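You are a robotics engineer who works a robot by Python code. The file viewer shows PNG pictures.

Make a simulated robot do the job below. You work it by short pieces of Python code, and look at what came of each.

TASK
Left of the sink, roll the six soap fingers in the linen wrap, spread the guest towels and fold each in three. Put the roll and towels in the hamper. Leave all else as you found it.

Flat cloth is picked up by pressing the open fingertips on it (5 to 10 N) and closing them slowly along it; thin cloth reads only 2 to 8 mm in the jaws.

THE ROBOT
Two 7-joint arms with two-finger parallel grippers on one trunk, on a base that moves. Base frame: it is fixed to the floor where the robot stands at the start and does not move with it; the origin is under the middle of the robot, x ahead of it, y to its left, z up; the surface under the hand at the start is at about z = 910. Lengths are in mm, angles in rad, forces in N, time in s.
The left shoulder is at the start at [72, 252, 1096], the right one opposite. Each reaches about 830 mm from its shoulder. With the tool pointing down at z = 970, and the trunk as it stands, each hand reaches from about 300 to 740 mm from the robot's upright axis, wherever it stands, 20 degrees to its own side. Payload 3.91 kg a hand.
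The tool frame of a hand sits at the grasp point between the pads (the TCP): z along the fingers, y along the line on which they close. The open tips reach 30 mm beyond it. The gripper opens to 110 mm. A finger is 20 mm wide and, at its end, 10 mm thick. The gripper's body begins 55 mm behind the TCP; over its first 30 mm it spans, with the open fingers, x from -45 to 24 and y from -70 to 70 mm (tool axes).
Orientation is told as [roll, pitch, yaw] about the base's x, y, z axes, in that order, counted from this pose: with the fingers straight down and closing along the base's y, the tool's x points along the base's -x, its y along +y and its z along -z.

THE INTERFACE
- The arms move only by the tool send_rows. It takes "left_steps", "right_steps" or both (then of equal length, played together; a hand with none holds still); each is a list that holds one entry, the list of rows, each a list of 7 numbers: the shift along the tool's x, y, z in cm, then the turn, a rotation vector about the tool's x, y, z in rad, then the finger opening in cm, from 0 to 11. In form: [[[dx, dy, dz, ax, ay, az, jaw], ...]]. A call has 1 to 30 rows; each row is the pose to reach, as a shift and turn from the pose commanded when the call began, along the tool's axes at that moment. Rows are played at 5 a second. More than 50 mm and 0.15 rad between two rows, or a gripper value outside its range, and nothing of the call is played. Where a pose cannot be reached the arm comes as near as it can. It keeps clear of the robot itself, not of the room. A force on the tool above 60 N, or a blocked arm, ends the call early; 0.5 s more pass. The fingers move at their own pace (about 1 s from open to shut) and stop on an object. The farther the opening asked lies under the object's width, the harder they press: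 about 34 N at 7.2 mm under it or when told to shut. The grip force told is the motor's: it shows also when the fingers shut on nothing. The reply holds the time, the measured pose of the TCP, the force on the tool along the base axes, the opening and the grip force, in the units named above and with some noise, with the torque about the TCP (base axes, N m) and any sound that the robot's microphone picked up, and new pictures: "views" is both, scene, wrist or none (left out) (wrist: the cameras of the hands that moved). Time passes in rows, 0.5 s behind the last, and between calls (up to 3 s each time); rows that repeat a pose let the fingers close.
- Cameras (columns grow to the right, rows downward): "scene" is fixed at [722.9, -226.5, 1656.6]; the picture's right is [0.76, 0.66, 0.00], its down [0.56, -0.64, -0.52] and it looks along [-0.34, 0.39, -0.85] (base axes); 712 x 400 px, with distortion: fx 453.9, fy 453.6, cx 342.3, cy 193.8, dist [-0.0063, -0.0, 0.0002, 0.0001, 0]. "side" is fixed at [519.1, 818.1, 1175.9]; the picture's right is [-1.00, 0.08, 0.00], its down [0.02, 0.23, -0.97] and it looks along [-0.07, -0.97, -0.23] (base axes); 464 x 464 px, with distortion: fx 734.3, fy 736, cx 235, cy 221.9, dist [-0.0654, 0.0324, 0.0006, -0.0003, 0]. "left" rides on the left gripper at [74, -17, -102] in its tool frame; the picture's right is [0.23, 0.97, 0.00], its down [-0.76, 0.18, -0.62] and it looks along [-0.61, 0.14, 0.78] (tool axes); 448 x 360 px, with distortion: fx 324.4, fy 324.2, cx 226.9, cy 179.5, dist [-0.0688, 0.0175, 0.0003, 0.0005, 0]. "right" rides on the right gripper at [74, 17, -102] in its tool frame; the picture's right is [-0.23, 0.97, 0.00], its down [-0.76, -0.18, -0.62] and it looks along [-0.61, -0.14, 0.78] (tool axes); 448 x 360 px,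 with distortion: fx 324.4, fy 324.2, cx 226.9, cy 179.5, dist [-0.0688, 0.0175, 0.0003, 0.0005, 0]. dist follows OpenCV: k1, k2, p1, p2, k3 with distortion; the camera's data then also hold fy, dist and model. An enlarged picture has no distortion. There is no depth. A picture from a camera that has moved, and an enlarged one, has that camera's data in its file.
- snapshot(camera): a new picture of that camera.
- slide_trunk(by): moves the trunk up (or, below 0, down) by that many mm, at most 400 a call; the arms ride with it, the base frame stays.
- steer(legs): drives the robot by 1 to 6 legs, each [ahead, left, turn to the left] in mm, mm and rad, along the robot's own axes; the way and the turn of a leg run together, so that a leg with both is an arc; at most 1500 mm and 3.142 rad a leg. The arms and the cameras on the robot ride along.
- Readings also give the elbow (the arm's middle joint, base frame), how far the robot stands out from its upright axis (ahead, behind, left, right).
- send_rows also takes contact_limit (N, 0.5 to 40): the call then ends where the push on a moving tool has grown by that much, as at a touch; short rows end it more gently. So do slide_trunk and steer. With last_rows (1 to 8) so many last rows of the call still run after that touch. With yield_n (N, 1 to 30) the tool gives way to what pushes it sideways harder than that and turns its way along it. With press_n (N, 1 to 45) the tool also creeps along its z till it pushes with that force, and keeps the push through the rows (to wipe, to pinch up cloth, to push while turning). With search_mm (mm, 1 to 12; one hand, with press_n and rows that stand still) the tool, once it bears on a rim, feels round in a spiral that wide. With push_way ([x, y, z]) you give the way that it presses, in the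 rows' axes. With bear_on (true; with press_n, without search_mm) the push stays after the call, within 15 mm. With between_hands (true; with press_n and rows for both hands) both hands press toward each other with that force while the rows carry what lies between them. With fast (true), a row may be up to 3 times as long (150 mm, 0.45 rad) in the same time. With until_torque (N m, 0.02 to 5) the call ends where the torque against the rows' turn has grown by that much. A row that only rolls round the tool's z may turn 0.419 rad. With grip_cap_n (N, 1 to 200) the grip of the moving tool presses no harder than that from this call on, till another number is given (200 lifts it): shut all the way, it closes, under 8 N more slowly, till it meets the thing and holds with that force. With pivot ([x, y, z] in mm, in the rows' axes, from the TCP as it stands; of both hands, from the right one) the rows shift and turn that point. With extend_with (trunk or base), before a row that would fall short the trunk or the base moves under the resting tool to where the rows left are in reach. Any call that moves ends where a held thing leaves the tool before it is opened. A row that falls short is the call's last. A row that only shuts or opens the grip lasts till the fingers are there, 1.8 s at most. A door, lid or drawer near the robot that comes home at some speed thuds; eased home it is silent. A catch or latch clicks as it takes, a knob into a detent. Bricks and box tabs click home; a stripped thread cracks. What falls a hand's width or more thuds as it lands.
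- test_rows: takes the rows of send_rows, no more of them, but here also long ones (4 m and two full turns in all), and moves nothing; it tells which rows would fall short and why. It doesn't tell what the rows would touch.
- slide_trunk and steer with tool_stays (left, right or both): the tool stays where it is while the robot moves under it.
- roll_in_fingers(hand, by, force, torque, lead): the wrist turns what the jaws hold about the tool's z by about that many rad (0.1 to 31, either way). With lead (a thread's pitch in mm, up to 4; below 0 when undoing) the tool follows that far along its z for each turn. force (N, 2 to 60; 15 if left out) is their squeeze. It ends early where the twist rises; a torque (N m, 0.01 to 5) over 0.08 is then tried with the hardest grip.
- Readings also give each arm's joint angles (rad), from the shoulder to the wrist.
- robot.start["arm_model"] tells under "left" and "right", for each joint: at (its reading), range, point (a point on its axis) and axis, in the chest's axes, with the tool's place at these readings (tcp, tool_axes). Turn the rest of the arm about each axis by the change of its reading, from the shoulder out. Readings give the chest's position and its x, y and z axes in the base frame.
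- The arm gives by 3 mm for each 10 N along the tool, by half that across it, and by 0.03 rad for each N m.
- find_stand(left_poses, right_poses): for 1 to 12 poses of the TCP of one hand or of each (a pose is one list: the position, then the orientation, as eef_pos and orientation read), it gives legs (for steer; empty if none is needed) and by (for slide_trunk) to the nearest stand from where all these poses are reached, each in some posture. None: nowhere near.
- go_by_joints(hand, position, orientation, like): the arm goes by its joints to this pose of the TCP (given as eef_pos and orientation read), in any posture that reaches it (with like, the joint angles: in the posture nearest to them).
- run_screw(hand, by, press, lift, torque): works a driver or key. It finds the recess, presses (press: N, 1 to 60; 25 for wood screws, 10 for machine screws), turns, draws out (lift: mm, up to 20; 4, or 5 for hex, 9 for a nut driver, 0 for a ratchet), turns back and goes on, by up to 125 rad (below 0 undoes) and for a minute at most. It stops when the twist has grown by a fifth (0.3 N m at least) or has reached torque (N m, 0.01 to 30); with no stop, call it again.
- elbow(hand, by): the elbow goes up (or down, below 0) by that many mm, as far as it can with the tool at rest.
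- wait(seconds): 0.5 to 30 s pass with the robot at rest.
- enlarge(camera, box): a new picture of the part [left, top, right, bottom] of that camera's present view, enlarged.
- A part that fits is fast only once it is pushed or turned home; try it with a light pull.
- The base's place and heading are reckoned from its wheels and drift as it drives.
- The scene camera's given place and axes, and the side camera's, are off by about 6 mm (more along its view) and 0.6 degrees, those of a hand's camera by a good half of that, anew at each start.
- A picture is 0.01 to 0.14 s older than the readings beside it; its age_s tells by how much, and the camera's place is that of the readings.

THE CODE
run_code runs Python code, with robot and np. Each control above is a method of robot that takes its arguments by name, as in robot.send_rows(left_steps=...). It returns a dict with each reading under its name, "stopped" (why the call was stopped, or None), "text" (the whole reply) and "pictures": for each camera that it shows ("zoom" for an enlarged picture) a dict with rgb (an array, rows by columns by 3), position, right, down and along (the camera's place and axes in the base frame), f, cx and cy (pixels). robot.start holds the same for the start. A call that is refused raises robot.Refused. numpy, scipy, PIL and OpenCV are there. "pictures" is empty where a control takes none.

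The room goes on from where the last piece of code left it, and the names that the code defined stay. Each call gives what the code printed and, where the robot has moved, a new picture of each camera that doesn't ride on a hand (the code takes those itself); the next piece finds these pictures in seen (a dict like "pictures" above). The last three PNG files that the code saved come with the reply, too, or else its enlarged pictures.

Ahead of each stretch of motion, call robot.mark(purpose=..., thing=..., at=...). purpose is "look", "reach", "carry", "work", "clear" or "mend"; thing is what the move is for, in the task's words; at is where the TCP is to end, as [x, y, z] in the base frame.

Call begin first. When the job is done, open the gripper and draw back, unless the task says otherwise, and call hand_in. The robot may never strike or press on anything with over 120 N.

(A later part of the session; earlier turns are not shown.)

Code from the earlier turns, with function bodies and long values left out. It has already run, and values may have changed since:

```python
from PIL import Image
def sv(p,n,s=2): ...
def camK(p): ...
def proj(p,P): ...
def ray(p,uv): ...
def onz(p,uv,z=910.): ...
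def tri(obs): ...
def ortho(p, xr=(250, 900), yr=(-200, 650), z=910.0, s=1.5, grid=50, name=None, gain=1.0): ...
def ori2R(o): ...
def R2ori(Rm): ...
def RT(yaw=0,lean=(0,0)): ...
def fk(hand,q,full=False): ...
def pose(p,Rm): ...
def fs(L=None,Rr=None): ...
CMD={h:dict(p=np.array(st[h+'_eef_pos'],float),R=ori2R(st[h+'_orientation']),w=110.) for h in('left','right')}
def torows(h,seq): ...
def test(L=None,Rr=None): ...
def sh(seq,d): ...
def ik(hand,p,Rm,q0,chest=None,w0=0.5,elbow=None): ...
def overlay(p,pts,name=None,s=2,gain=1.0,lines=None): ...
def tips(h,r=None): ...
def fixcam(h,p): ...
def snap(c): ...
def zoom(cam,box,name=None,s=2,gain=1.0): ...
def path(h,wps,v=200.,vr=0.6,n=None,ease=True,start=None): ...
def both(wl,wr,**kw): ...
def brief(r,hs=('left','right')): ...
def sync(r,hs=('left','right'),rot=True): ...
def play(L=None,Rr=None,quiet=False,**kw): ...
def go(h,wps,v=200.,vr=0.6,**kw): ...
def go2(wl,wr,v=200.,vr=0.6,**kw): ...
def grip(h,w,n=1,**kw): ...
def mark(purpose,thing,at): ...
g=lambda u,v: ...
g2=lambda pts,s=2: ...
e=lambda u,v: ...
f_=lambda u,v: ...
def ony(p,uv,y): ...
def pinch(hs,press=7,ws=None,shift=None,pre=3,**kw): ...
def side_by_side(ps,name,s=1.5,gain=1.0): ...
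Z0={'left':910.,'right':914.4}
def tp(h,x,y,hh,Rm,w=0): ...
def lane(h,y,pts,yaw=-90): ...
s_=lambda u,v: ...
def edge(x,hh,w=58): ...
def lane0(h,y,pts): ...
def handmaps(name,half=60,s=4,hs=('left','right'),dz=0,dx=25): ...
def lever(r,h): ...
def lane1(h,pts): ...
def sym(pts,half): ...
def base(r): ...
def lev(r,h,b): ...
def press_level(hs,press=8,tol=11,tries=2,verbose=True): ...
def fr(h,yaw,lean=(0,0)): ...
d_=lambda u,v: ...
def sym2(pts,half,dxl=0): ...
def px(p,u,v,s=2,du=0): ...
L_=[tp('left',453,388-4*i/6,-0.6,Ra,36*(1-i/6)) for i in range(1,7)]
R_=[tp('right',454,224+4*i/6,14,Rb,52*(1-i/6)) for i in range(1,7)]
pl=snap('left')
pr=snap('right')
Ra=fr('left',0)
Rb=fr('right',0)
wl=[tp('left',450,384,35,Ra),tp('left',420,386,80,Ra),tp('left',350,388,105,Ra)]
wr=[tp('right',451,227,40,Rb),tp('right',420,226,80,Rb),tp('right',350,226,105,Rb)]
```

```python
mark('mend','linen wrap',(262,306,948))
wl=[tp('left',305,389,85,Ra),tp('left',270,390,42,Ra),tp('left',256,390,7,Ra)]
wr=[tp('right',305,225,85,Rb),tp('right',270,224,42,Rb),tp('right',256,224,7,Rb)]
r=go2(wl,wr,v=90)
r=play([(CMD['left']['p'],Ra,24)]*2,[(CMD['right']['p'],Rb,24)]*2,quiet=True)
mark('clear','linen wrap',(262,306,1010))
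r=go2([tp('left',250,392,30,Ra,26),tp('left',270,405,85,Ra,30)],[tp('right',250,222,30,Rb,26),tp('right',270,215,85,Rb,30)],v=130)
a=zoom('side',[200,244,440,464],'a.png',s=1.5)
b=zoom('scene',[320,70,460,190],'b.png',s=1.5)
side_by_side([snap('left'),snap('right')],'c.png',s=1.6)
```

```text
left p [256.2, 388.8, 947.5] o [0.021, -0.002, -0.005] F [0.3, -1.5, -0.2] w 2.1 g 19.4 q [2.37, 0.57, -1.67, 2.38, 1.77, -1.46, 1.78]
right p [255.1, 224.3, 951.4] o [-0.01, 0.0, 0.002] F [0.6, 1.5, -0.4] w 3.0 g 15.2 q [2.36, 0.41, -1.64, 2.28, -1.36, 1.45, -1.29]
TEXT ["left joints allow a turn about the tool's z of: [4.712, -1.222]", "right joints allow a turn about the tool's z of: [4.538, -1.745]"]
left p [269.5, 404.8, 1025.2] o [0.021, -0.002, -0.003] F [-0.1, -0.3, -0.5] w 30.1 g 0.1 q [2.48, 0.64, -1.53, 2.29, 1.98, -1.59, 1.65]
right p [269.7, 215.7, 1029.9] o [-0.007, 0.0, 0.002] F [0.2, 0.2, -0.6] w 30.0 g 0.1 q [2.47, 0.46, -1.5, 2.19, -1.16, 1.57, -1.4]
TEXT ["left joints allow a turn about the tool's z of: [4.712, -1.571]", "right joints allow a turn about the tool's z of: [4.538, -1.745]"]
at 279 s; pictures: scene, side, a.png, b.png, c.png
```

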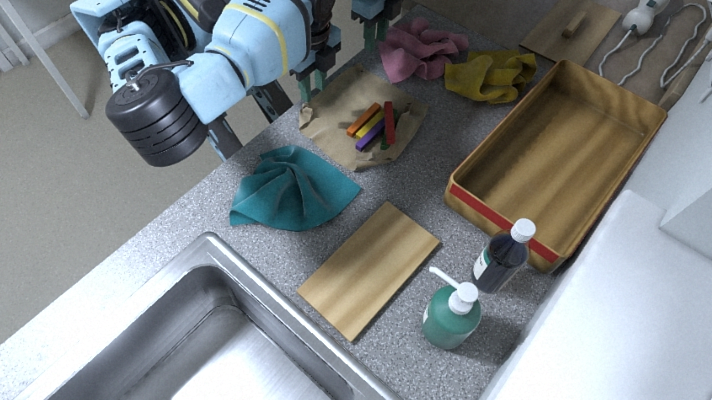

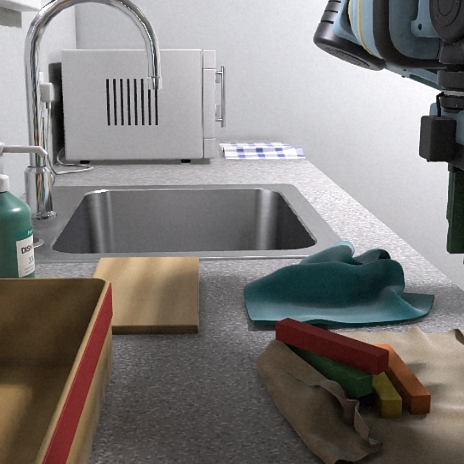

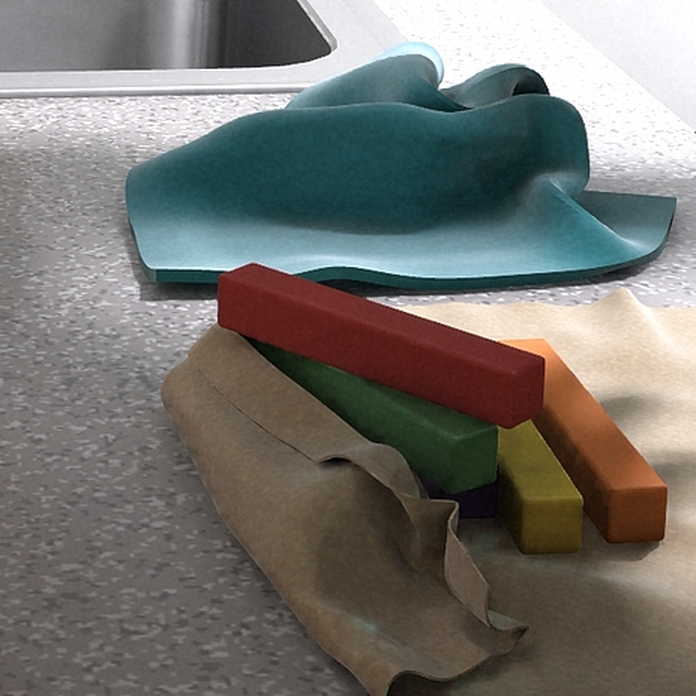

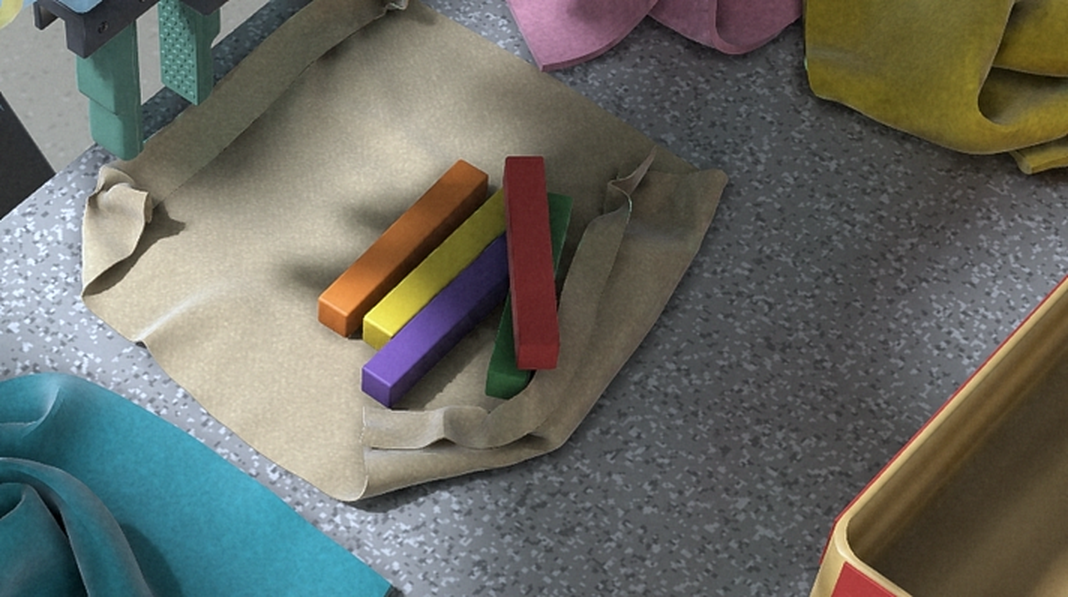

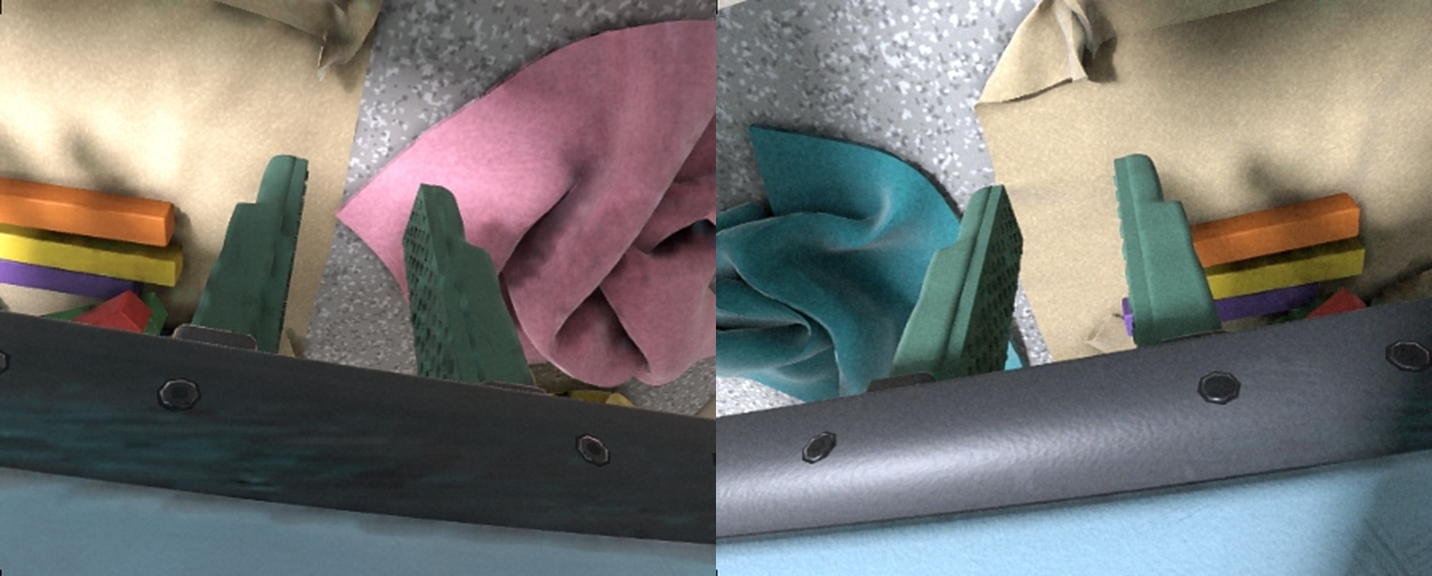

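```python
def T2(ub,ua,s=1.5):
    X,e=tri([(b,((ub[0]+.5)/s-.5,(ub[1]+.5)/s-.5)),(a,((ua[0]+.5)/s-.5,(ua[1]+.5)/s-.5))]); return np.round(X,1),np.round(e,1)
print('red +y +x',T2((544,156),(510,375))); print('red +y -x',T2((505,157),(545,355)))
print('red -y +x',T2((558,343),(219,273))); print('red -y -x',T2((518,347),(252,263)))
print('green +y +x',T2((572,197),(455,437)))
print('orange +y +x',T2((488,175),(610,488))); print('orange +y -x',T2((462,160),(666,486)))
print('orange -y -x',T2((319,297),(546,339)))
p=zoom('scene',[330,80,440,180],'b2.png',s=1.5,gain=1.3)
o1=ortho(p,xr=(220,480),yr=(150,440),z=912,s=3,grid=20,gain=1.3)
o2=ortho(p,xr=(220,480),yr=(150,440),z=928,s=3,grid=20,gain=1.3)
W=Image.new('RGB',(o1.width*2,o1.height)); W.paste(o1,(0,0)); W.paste(o2,(o1.width,0)); W.save('c.png')
```

```text
red +y +x (array([376.7, 330. , 959.3]), array([1.7, 1.7]))
red +y -x (array([364.8, 318.8, 959.6]), array([1.5, 1.5]))
red -y +x (array([441.2, 255.6, 960.2]), array([1.7, 1.7]))
red -y -x (array([430.1, 244.7, 958.8]), array([1.7, 1.7]))
green +y +x (array([391.3, 332.2, 943.7]), array([1.2, 1.2]))
orange +y +x (array([349.4, 330.8, 927.6]), array([1.7, 1.7]))
orange +y -x (array([334.9, 330.6, 927.3]), array([1.3, 1.3]))
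orange -y -x (array([338.1, 232.4, 927.2]), array([1.6, 1.6]))
at 279 s; pictures: b2.png, c.png
```

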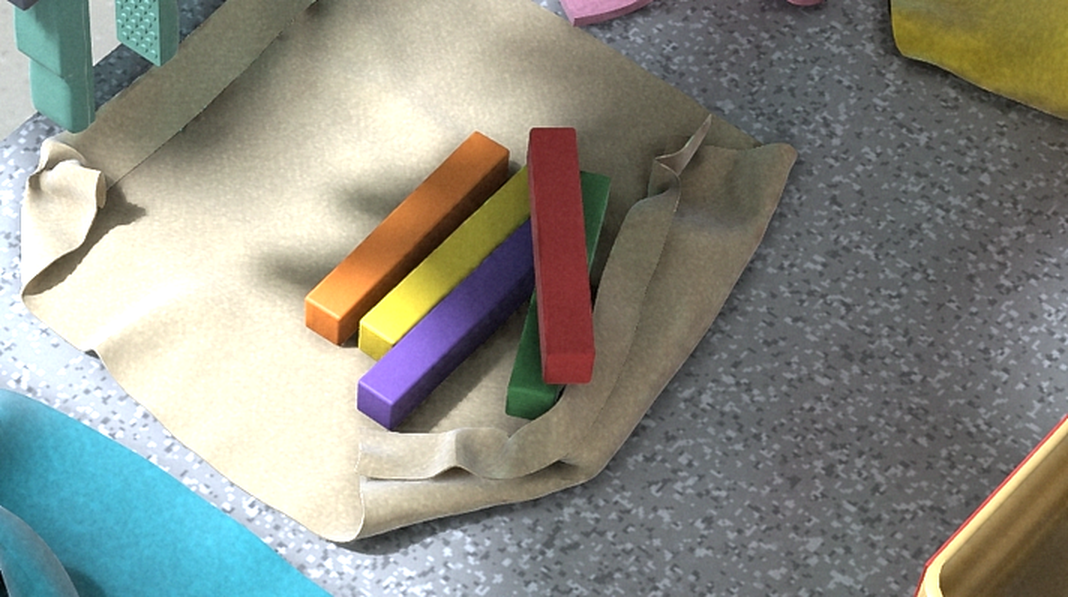

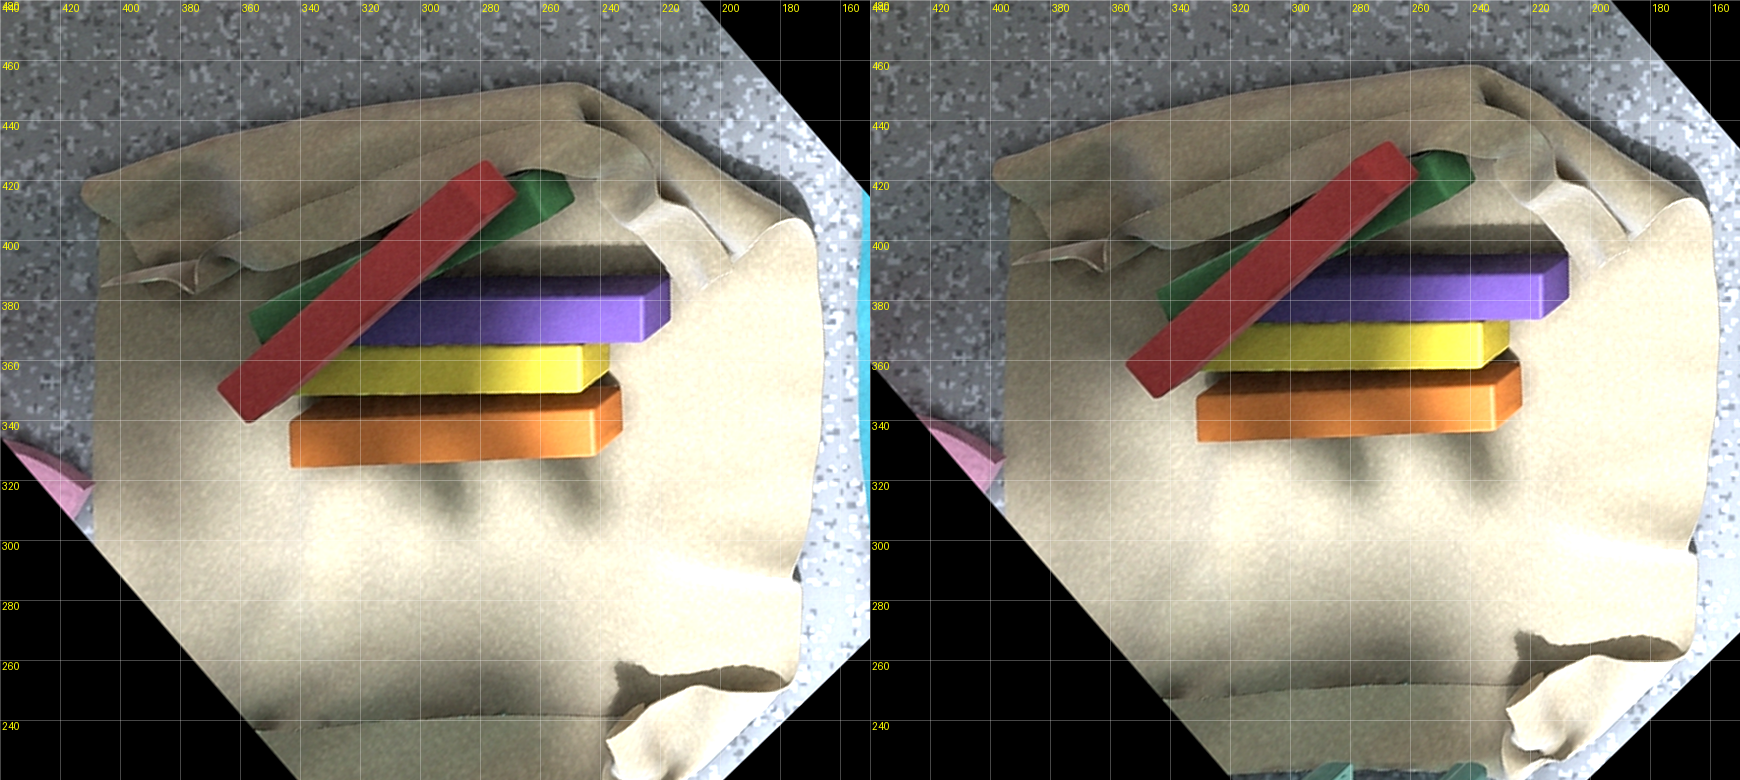

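```python
mark('mend','red soap finger',(403,287,1015))
Rr_=fr('right',-48.7)
wl=[tp('left',285,460,115,Ra,30),tp('left',320,510,130,Ra,28)]
wr=[tp('right',340,250,95,fr('right',-25),34),tp('right',403,287,68,Rr_,36)]
r=go2(wl,wr,v=200,vr=0.65)
p=snap('right')
cs=[(376.7,330),(364.8,318.8),(430.1,244.7),(441.2,255.6),(376.7,330)]
overlay(p,tips('right'),'a.png',s=2,gain=1.1,lines=[[(x,y,Z0['right']+48) for x,y in cs]])
handmaps('c.png',half=80,s=4,hs=('right',),dz=48,dx=0);
```

```text
left p [320.8, 509.9, 1070.6] o [0.017, 0.003, -0.004] F [0.1, 0.0, -0.5] w 27.1 g 0.1 q [2.52, 0.93, -1.49, 2.15, 2.01, -1.79, 1.27]
right p [402.9, 287.5, 1012.1] o [-0.005, -0.009, -0.85] F [0.2, -0.1, -0.6] w 34.0 g 0.1 q [2.46, 0.2, -1.7, 1.61, -1.22, 1.52, -0.91]
TEXT ["left joints allow a turn about the tool's z of: [4.363, -1.745]", "right joints allow a turn about the tool's z of: [4.189, -2.094]"]
at 281 s; pictures: scene, side, a.png, c.png
```

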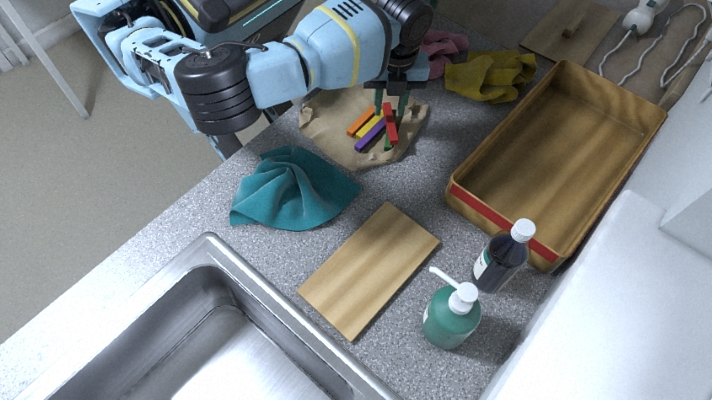

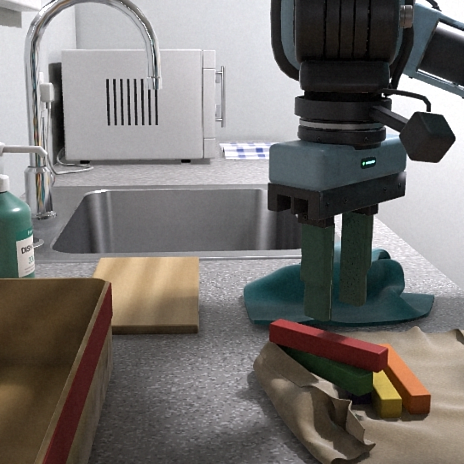

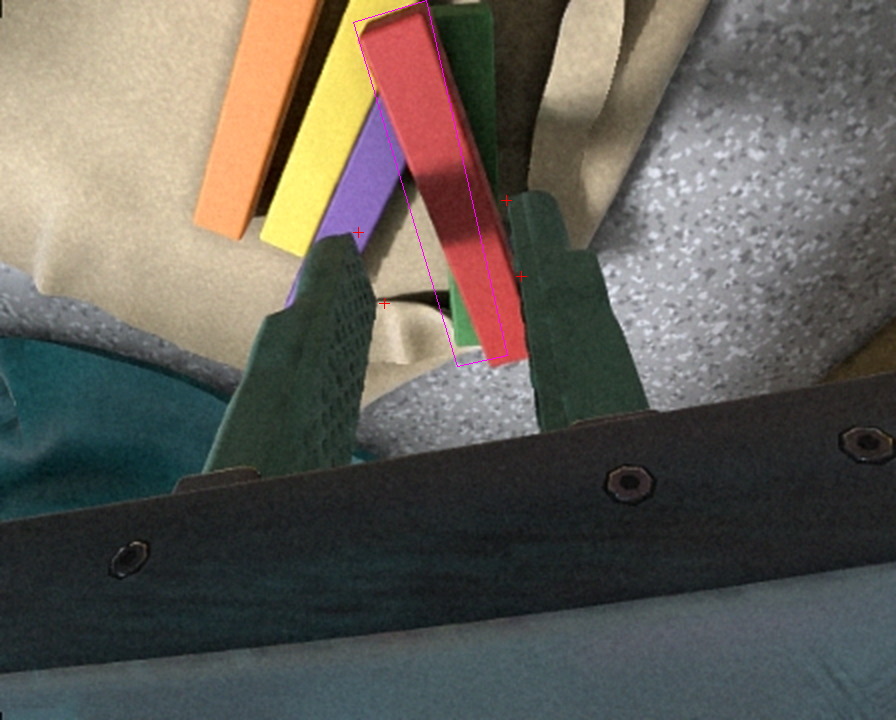

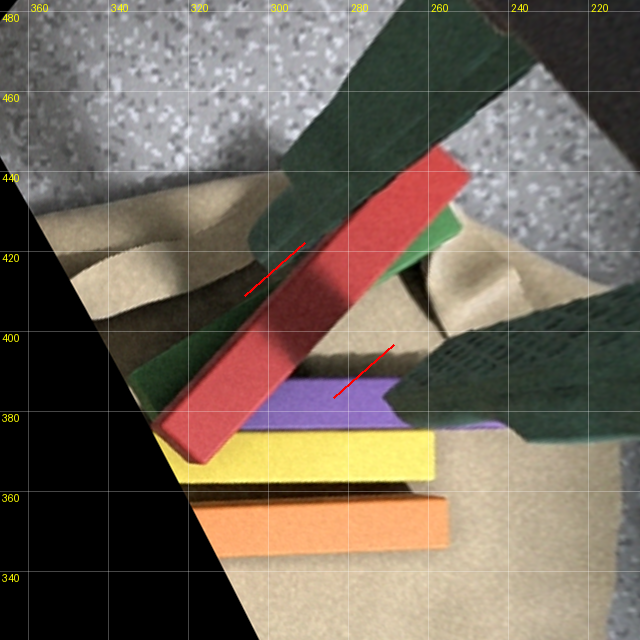

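```python
mark('mend','red soap finger',(407.5,288,980))
Rr_=fr('right',-44)
r=go('right',[tp('right',407,288,52,Rr_,36),tp('right',407.5,288,36,Rr_,36)],v=80,quiet=True)
r=grip('right',0,1,grip_cap_n=10)
p=snap('right'); overlay(p,tips('right'),'a.png',s=2,gain=1.1)
a=zoom('side',[200,244,440,464],'b.png',s=1.5)
```

```text
right p [406.9, 288.7, 979.6] o [-0.005, -0.007, -0.768] F [0.2, 0.1, -0.5] w 15.5 g 8.8 q [2.4, 0.2, -1.72, 1.62, -1.28, 1.48, -0.98]
TEXT ["right joints allow a turn about the tool's z of: [4.363, -1.92]"]
at 284 s; pictures: scene, side, a.png, b.png
```

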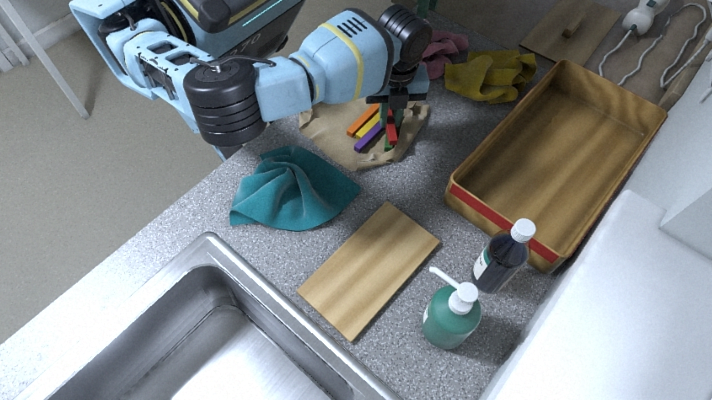

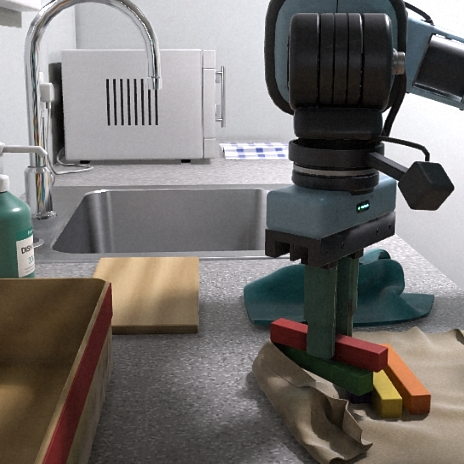

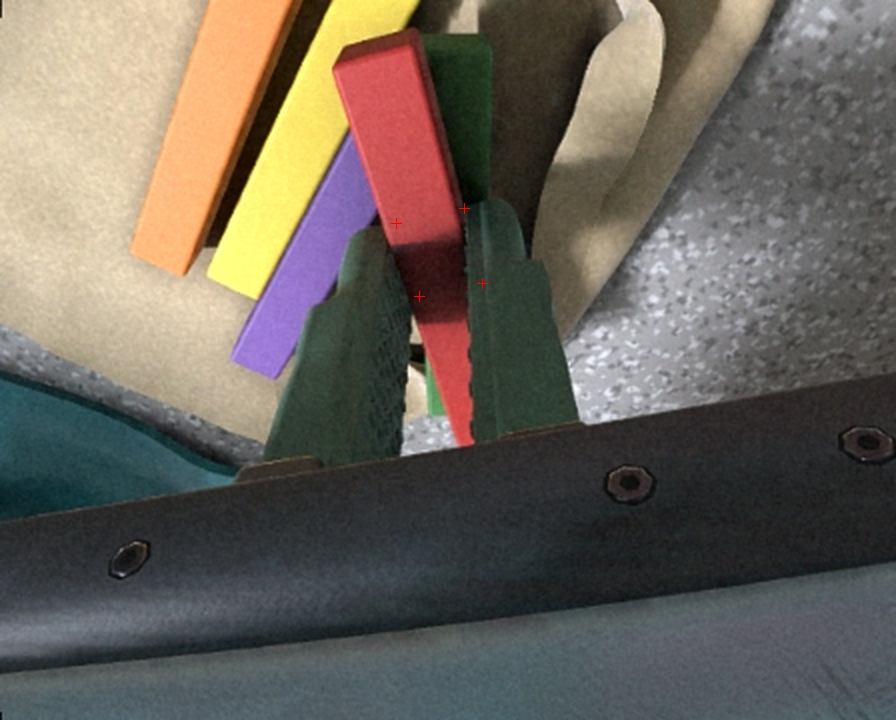

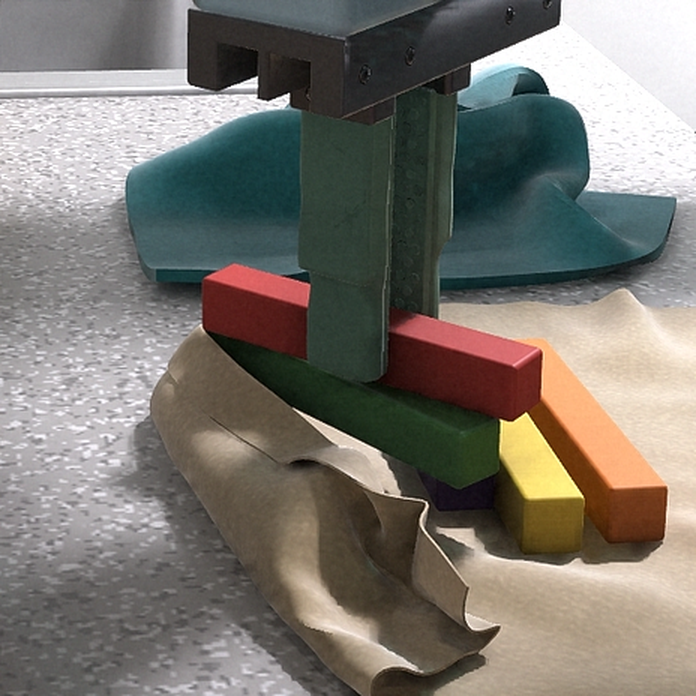

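```python
mark('mend','red soap finger',(343.5,282,965))
Rq=fr('right',-88.3)
r=go('right',[tp('right',402,288,48,fr('right',-48),0),tp('right',360,284,46,fr('right',-78),0),tp('right',343.5,282,29,Rq,0)],v=110,vr=0.6)
p=snap('right'); overlay(p,tips('right'),'a.png',s=2,gain=1.1)
o=ortho(p,xr=(310,470),yr=(190,350),z=Z0['right']+16.5,s=5,grid=10,name='c.png')
a=zoom('side',[200,244,440,464],'b.png',s=1.5)
```

```text
right p [342.8, 282.6, 973.3] o [-0.002, -0.003, -1.545] F [0.3, 0.0, -0.7] w 15.5 g 8.6 q [2.5, 0.23, -1.78, 1.87, -1.22, 1.36, -0.04]
TEXT ["right joints allow a turn about the tool's z of: [3.316, -2.967]"]
at 286 s; pictures: scene, side, a.png, c.png, b.png
```

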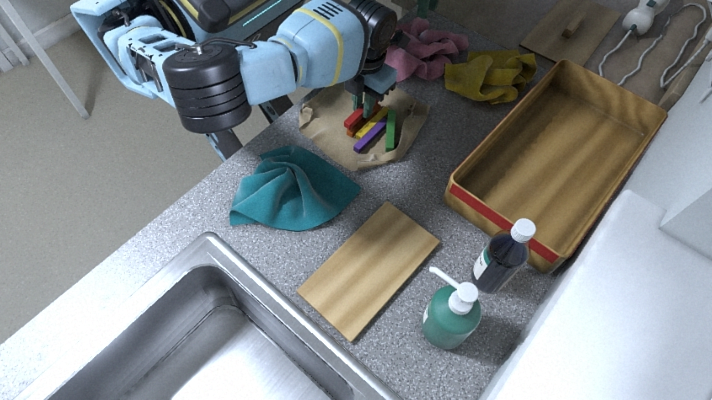

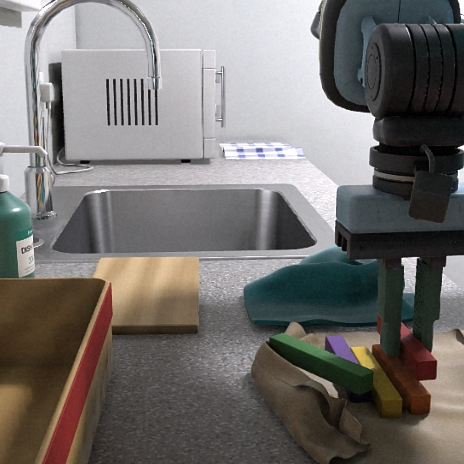

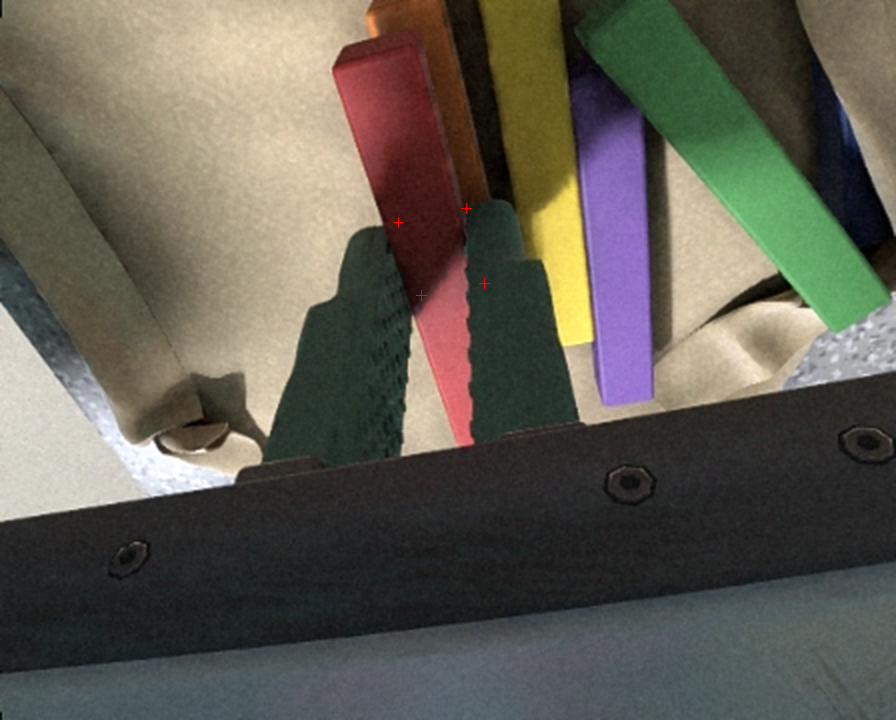

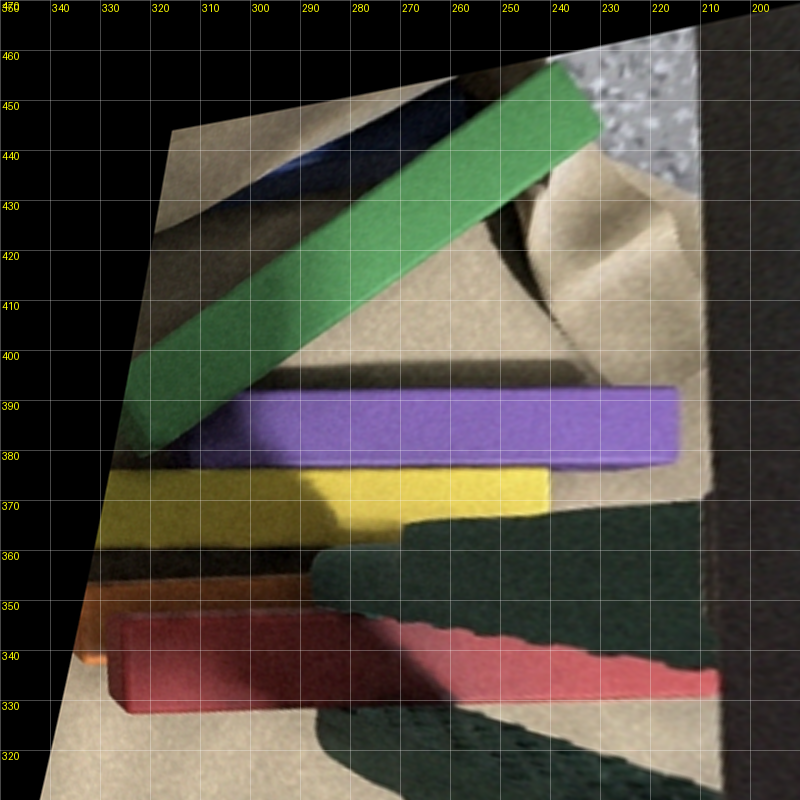

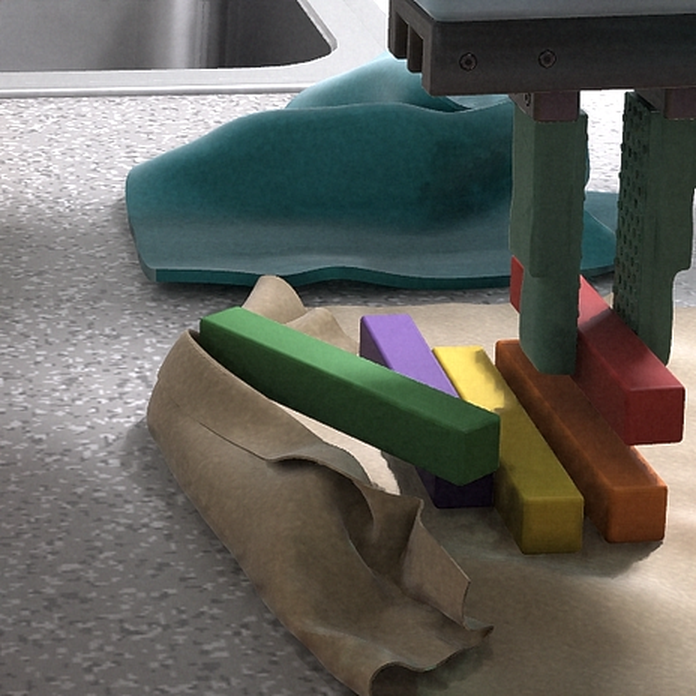

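```python
mark('mend','red soap finger',(346.8,285,965))
r=go('right',[tp('right',346.8,285,24,Rq,0),tp('right',346.8,285,20.3,Rq,0)],v=40,quiet=True)
r=grip('right',24,1,quiet=True)
mark('mend','green soap finger',(410,288,1000))
r=go('right',[tp('right',347,285,45,Rq,25),tp('right',375,286,58,fr('right',-72),30),tp('right',410,288,52,fr('right',-58),32)],v=130,vr=0.6)
p=snap('right'); overlay(p,tips('right'),'a.png',s=2,gain=1.1)
o=ortho(p,xr=(320,480),yr=(200,360),z=Z0['right']+32.5,s=5,grid=10,name='c.png')
a=zoom('side',[200,244,440,464],'b.png',s=1.5)
```

```text
right p [410.4, 288.6, 995.5] o [-0.007, -0.003, -1.011] F [0.3, 0.0, -0.6] w 30.5 g 0.1 q [2.44, 0.19, -1.72, 1.59, -1.23, 1.5, -0.77]
TEXT ["right joints allow a turn about the tool's z of: [4.189, -2.269]"]
at 289 s; pictures: scene, side, a.png, c.png, b.png
```

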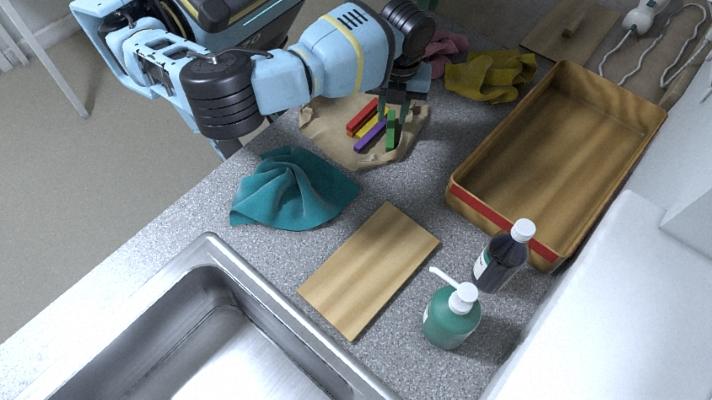

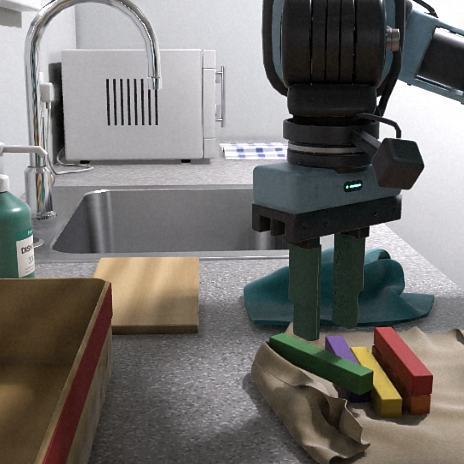

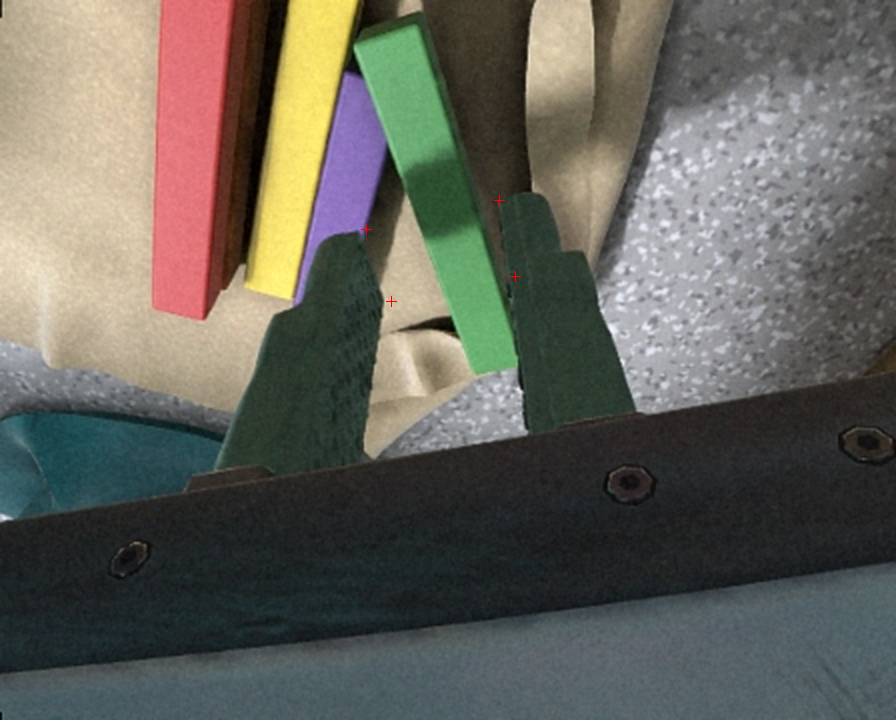

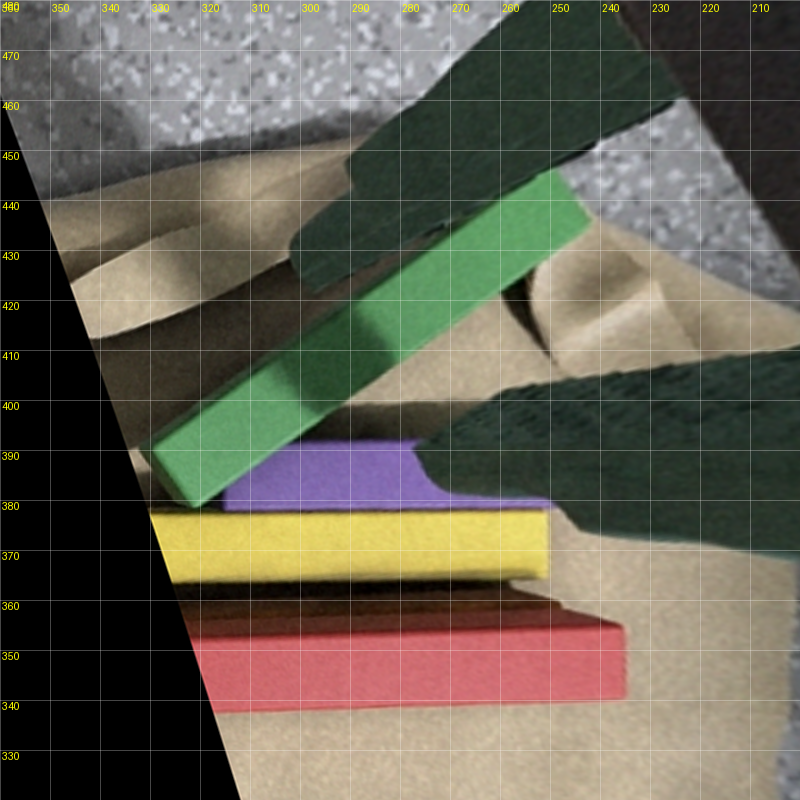

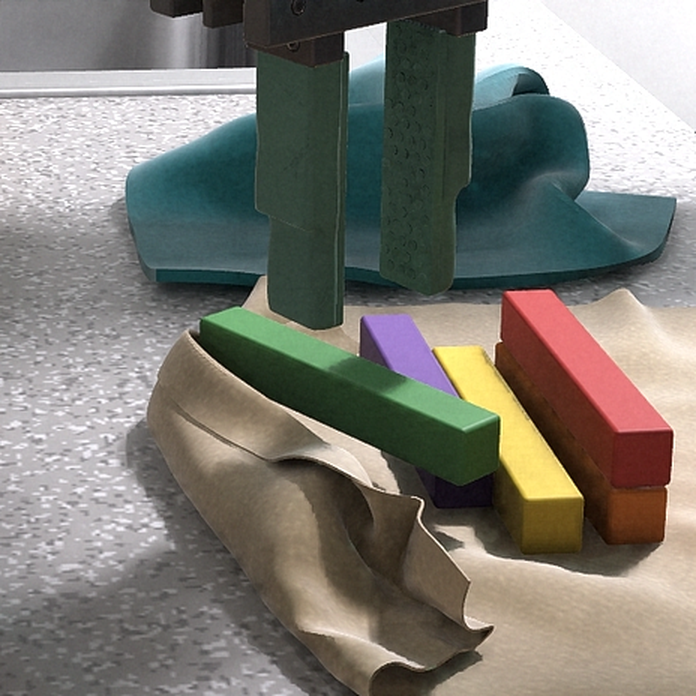

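```python
mark('mend','green soap finger',(412.7,285.3,965))
Rg=fr('right',-55)
r=go('right',[tp('right',412.5,285.5,38,Rg,28),tp('right',412.7,285.3,20.5,Rg,28)],v=80,quiet=True)
r=grip('right',0,1,grip_cap_n=10)
if 13<r['right_width']<17.5:
    mark('mend','green soap finger',(384.5,284,965))
    Rq=fr('right',-89.5)
    r=go('right',[tp('right',411,286,33,fr('right',-57),0),tp('right',392,285,36,fr('right',-80),0),tp('right',385,284,27,Rq,0)],v=90,vr=0.6)
p=snap('right'); overlay(p,tips('right'),'a.png',s=2,gain=1.1)
o=ortho(p,xr=(320,480),yr=(200,360),z=Z0['right']+16.5,s=5,grid=10,name='c.png')
a=zoom('side',[200,244,440,464],'b.png',s=1.5)
```

```text
right p [412.3, 285.8, 964.6] o [-0.007, -0.005, -0.96] F [0.3, 0.0, -0.6] w 15.5 g 8.6 q [2.39, 0.2, -1.74, 1.62, -1.29, 1.46, -0.81]
TEXT ["right joints allow a turn about the tool's z of: [4.189, -2.094]"]
right p [384.4, 284.3, 971.1] o [-0.002, -0.009, -1.56] F [0.9, -0.2, 0.3] w 15.4 g 8.9 q [2.47, 0.21, -1.79, 1.72, -1.23, 1.4, -0.14]
TEXT ["right joints allow a turn about the tool's z of: [3.491, -2.793]"]
at 294 s; pictures: scene, side, a.png, c.png, b.png
```

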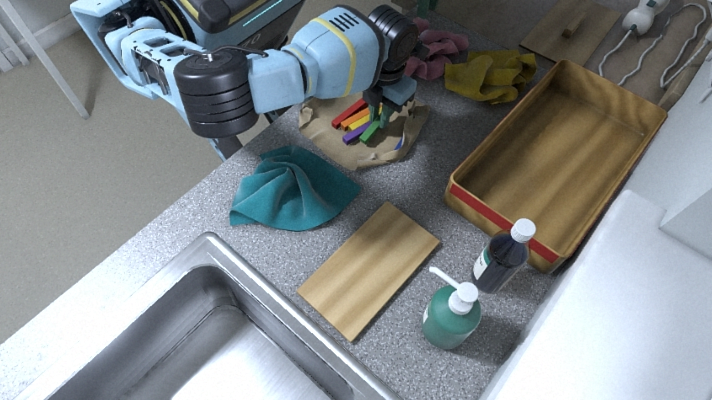

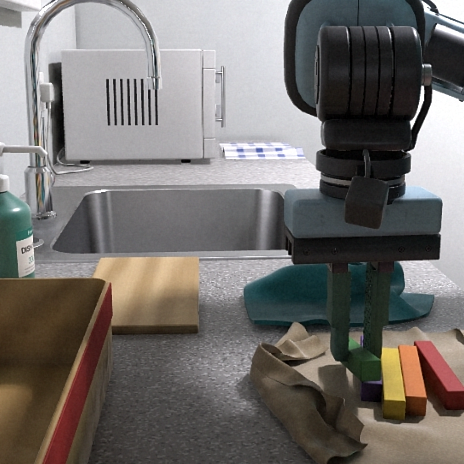

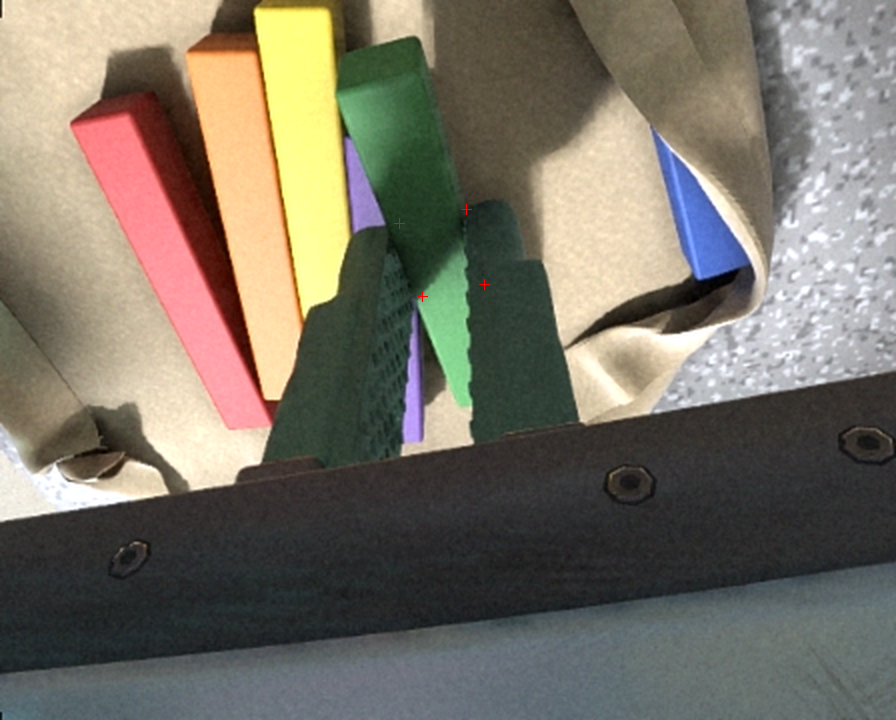

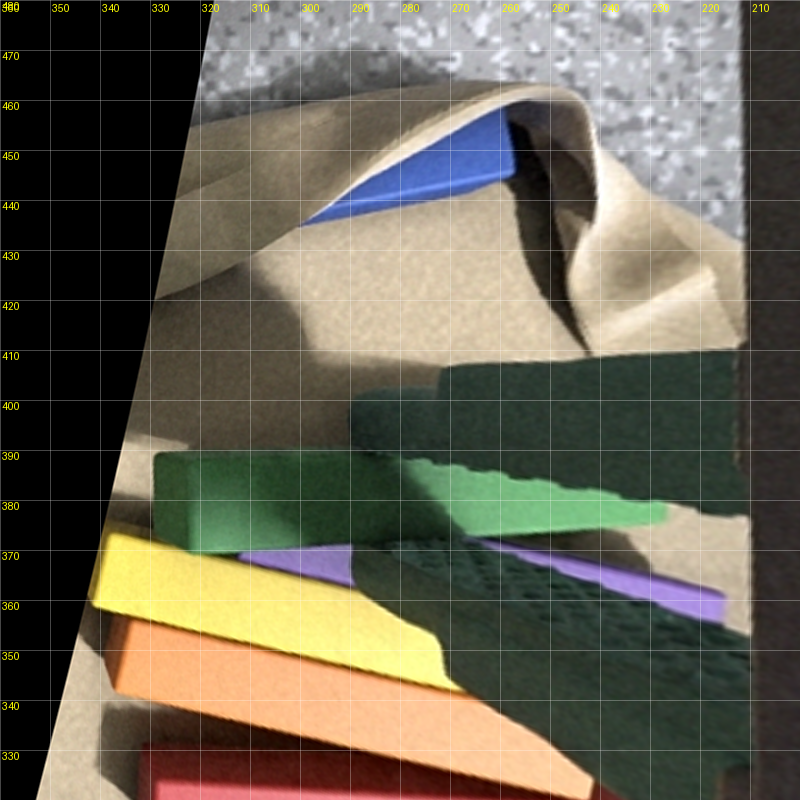

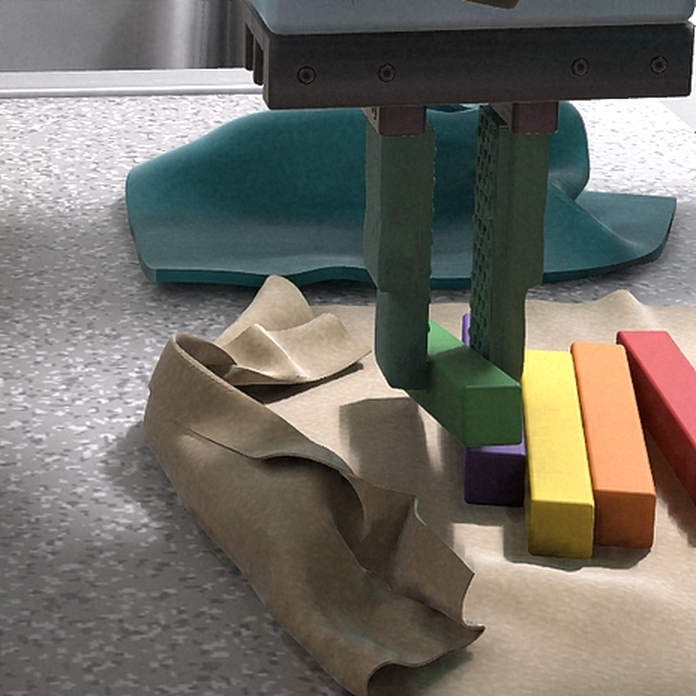

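```python
b=zoom('scene',[320,85,430,180],'b2.png',s=1.5,gain=1.3)
print(tri([px(p,425,72,2),px(a,466,388,1.5)]))
print(tri([px(p,338,90,2),px(a,520,388,1.5)]))
o1=ortho(b,xr=(270,480),yr=(170,400),z=928,s=4,grid=20,gain=1.3,name='c.png')
```

```text
(array([390.25, 328.1 , 954.66]), [1.2614981832331984, 1.2614981832331869])
(array([375.3 , 328.18, 954.1 ]), [0.3111869156283168, 0.31118691562846734])
at 294 s; pictures: b2.png, c.png
```

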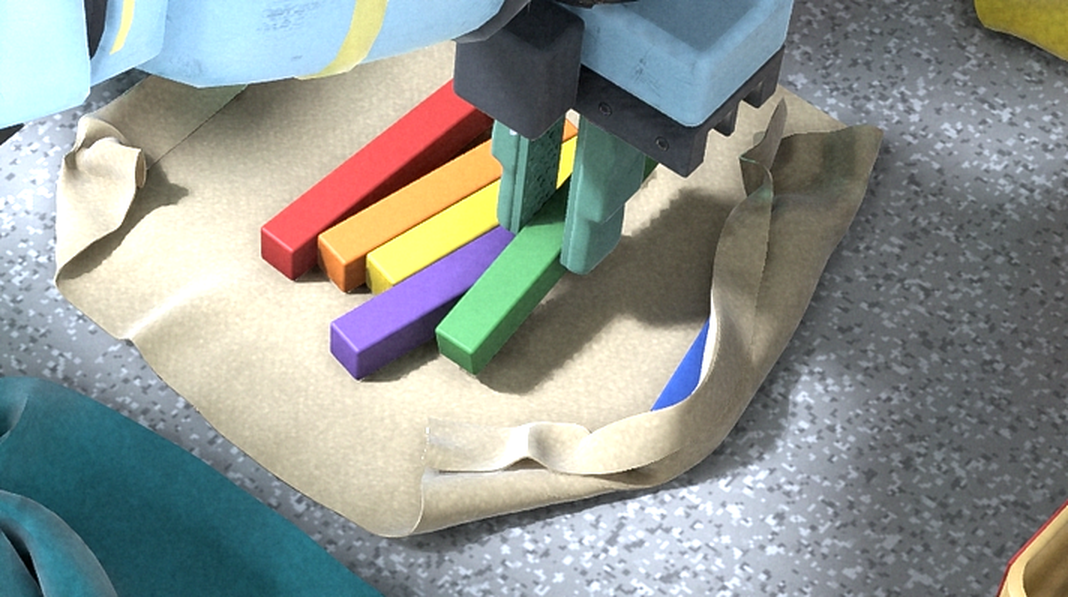

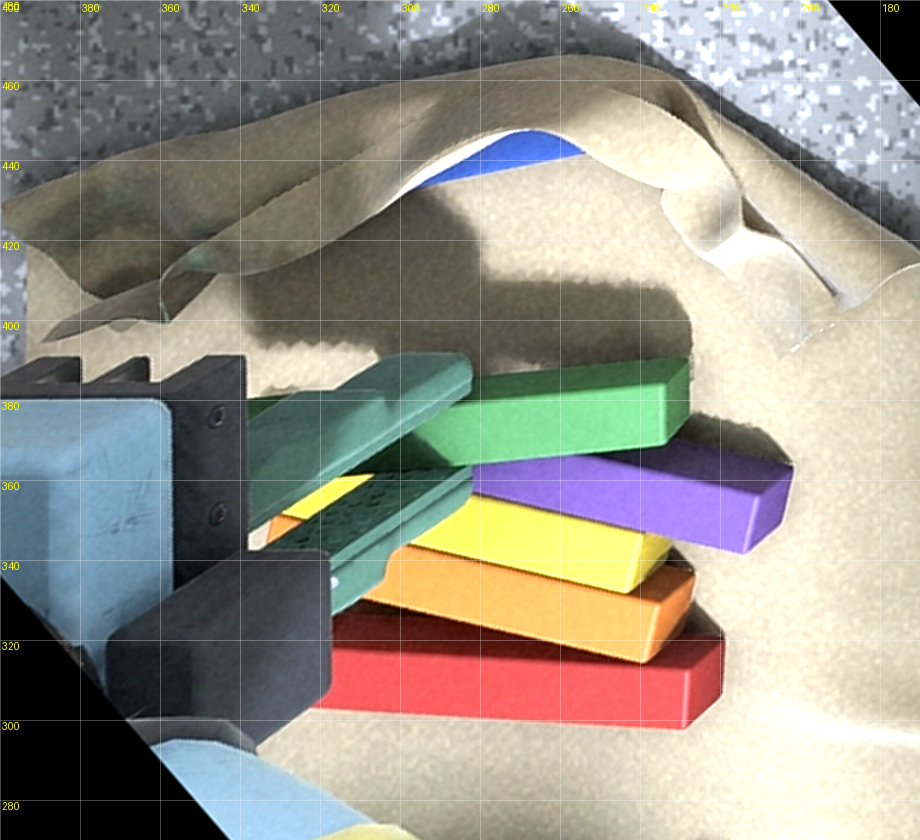

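```python
mark('mend','green soap finger',(402,289,956))
r=go('right',[tp('right',394,287,26,Rq,0),tp('right',402,289,20,Rq,0),tp('right',402,289,11.5,Rq,0)],v=45,quiet=True)
r=grip('right',23,1)
mark('mend','linen wrap',(412,215,990))
wl=[tp('left',325,505,130,Ra,28),tp('left',365,450,100,Ra,28),tp('left',398,378,50,Ra,28)]
r=go('right',[tp('right',402,288,45,Rq,24),tp('right',404,262,58,fr('right',-65),24)],v=130,vr=0.65,quiet=True)
wr=[tp('right',408,232,62,fr('right',-30),24),tp('right',412,215,50,Rb,24)]
r=go2(wl,wr,v=150,vr=0.65)
P=handmaps('c.png',half=70,s=5,dz=8,dx=10)
side_by_side([P['left'],P['right']],'a.png',s=1.8,gain=1.1)
a=zoom('side',[200,244,440,464],'b.png',s=1.5)
```

```text
right p [401.3, 289.6, 954.8] o [0.005, -0.007, -1.561] F [0.5, -0.1, -0.5] w 22.6 g 0.0 q [2.43, 0.18, -1.81, 1.66, -1.26, 1.38, -0.18]
TEXT ["right joints allow a turn about the tool's z of: [3.665, -2.793]"]
left p [397.6, 376.5, 990.5] o [0.019, 0.002, -0.005] F [0.2, 0.1, -0.4] w 27.1 g 0.1 q [2.35, 0.5, -1.61, 1.85, 1.8, -1.61, 1.35]
right p [411.9, 215.7, 994.6] o [-0.011, -0.003, 0.004] F [0.2, 0.0, -0.4] w 22.6 g 0.1 q [2.37, 0.41, -1.63, 1.75, -1.32, 1.58, -1.81]
TEXT ["left joints allow a turn about the tool's z of: [4.363, -1.92]", "right joints allow a turn about the tool's z of: [5.061, -1.222]"]
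at 300 s; pictures: scene, side, c.png, a.png, b.png
```

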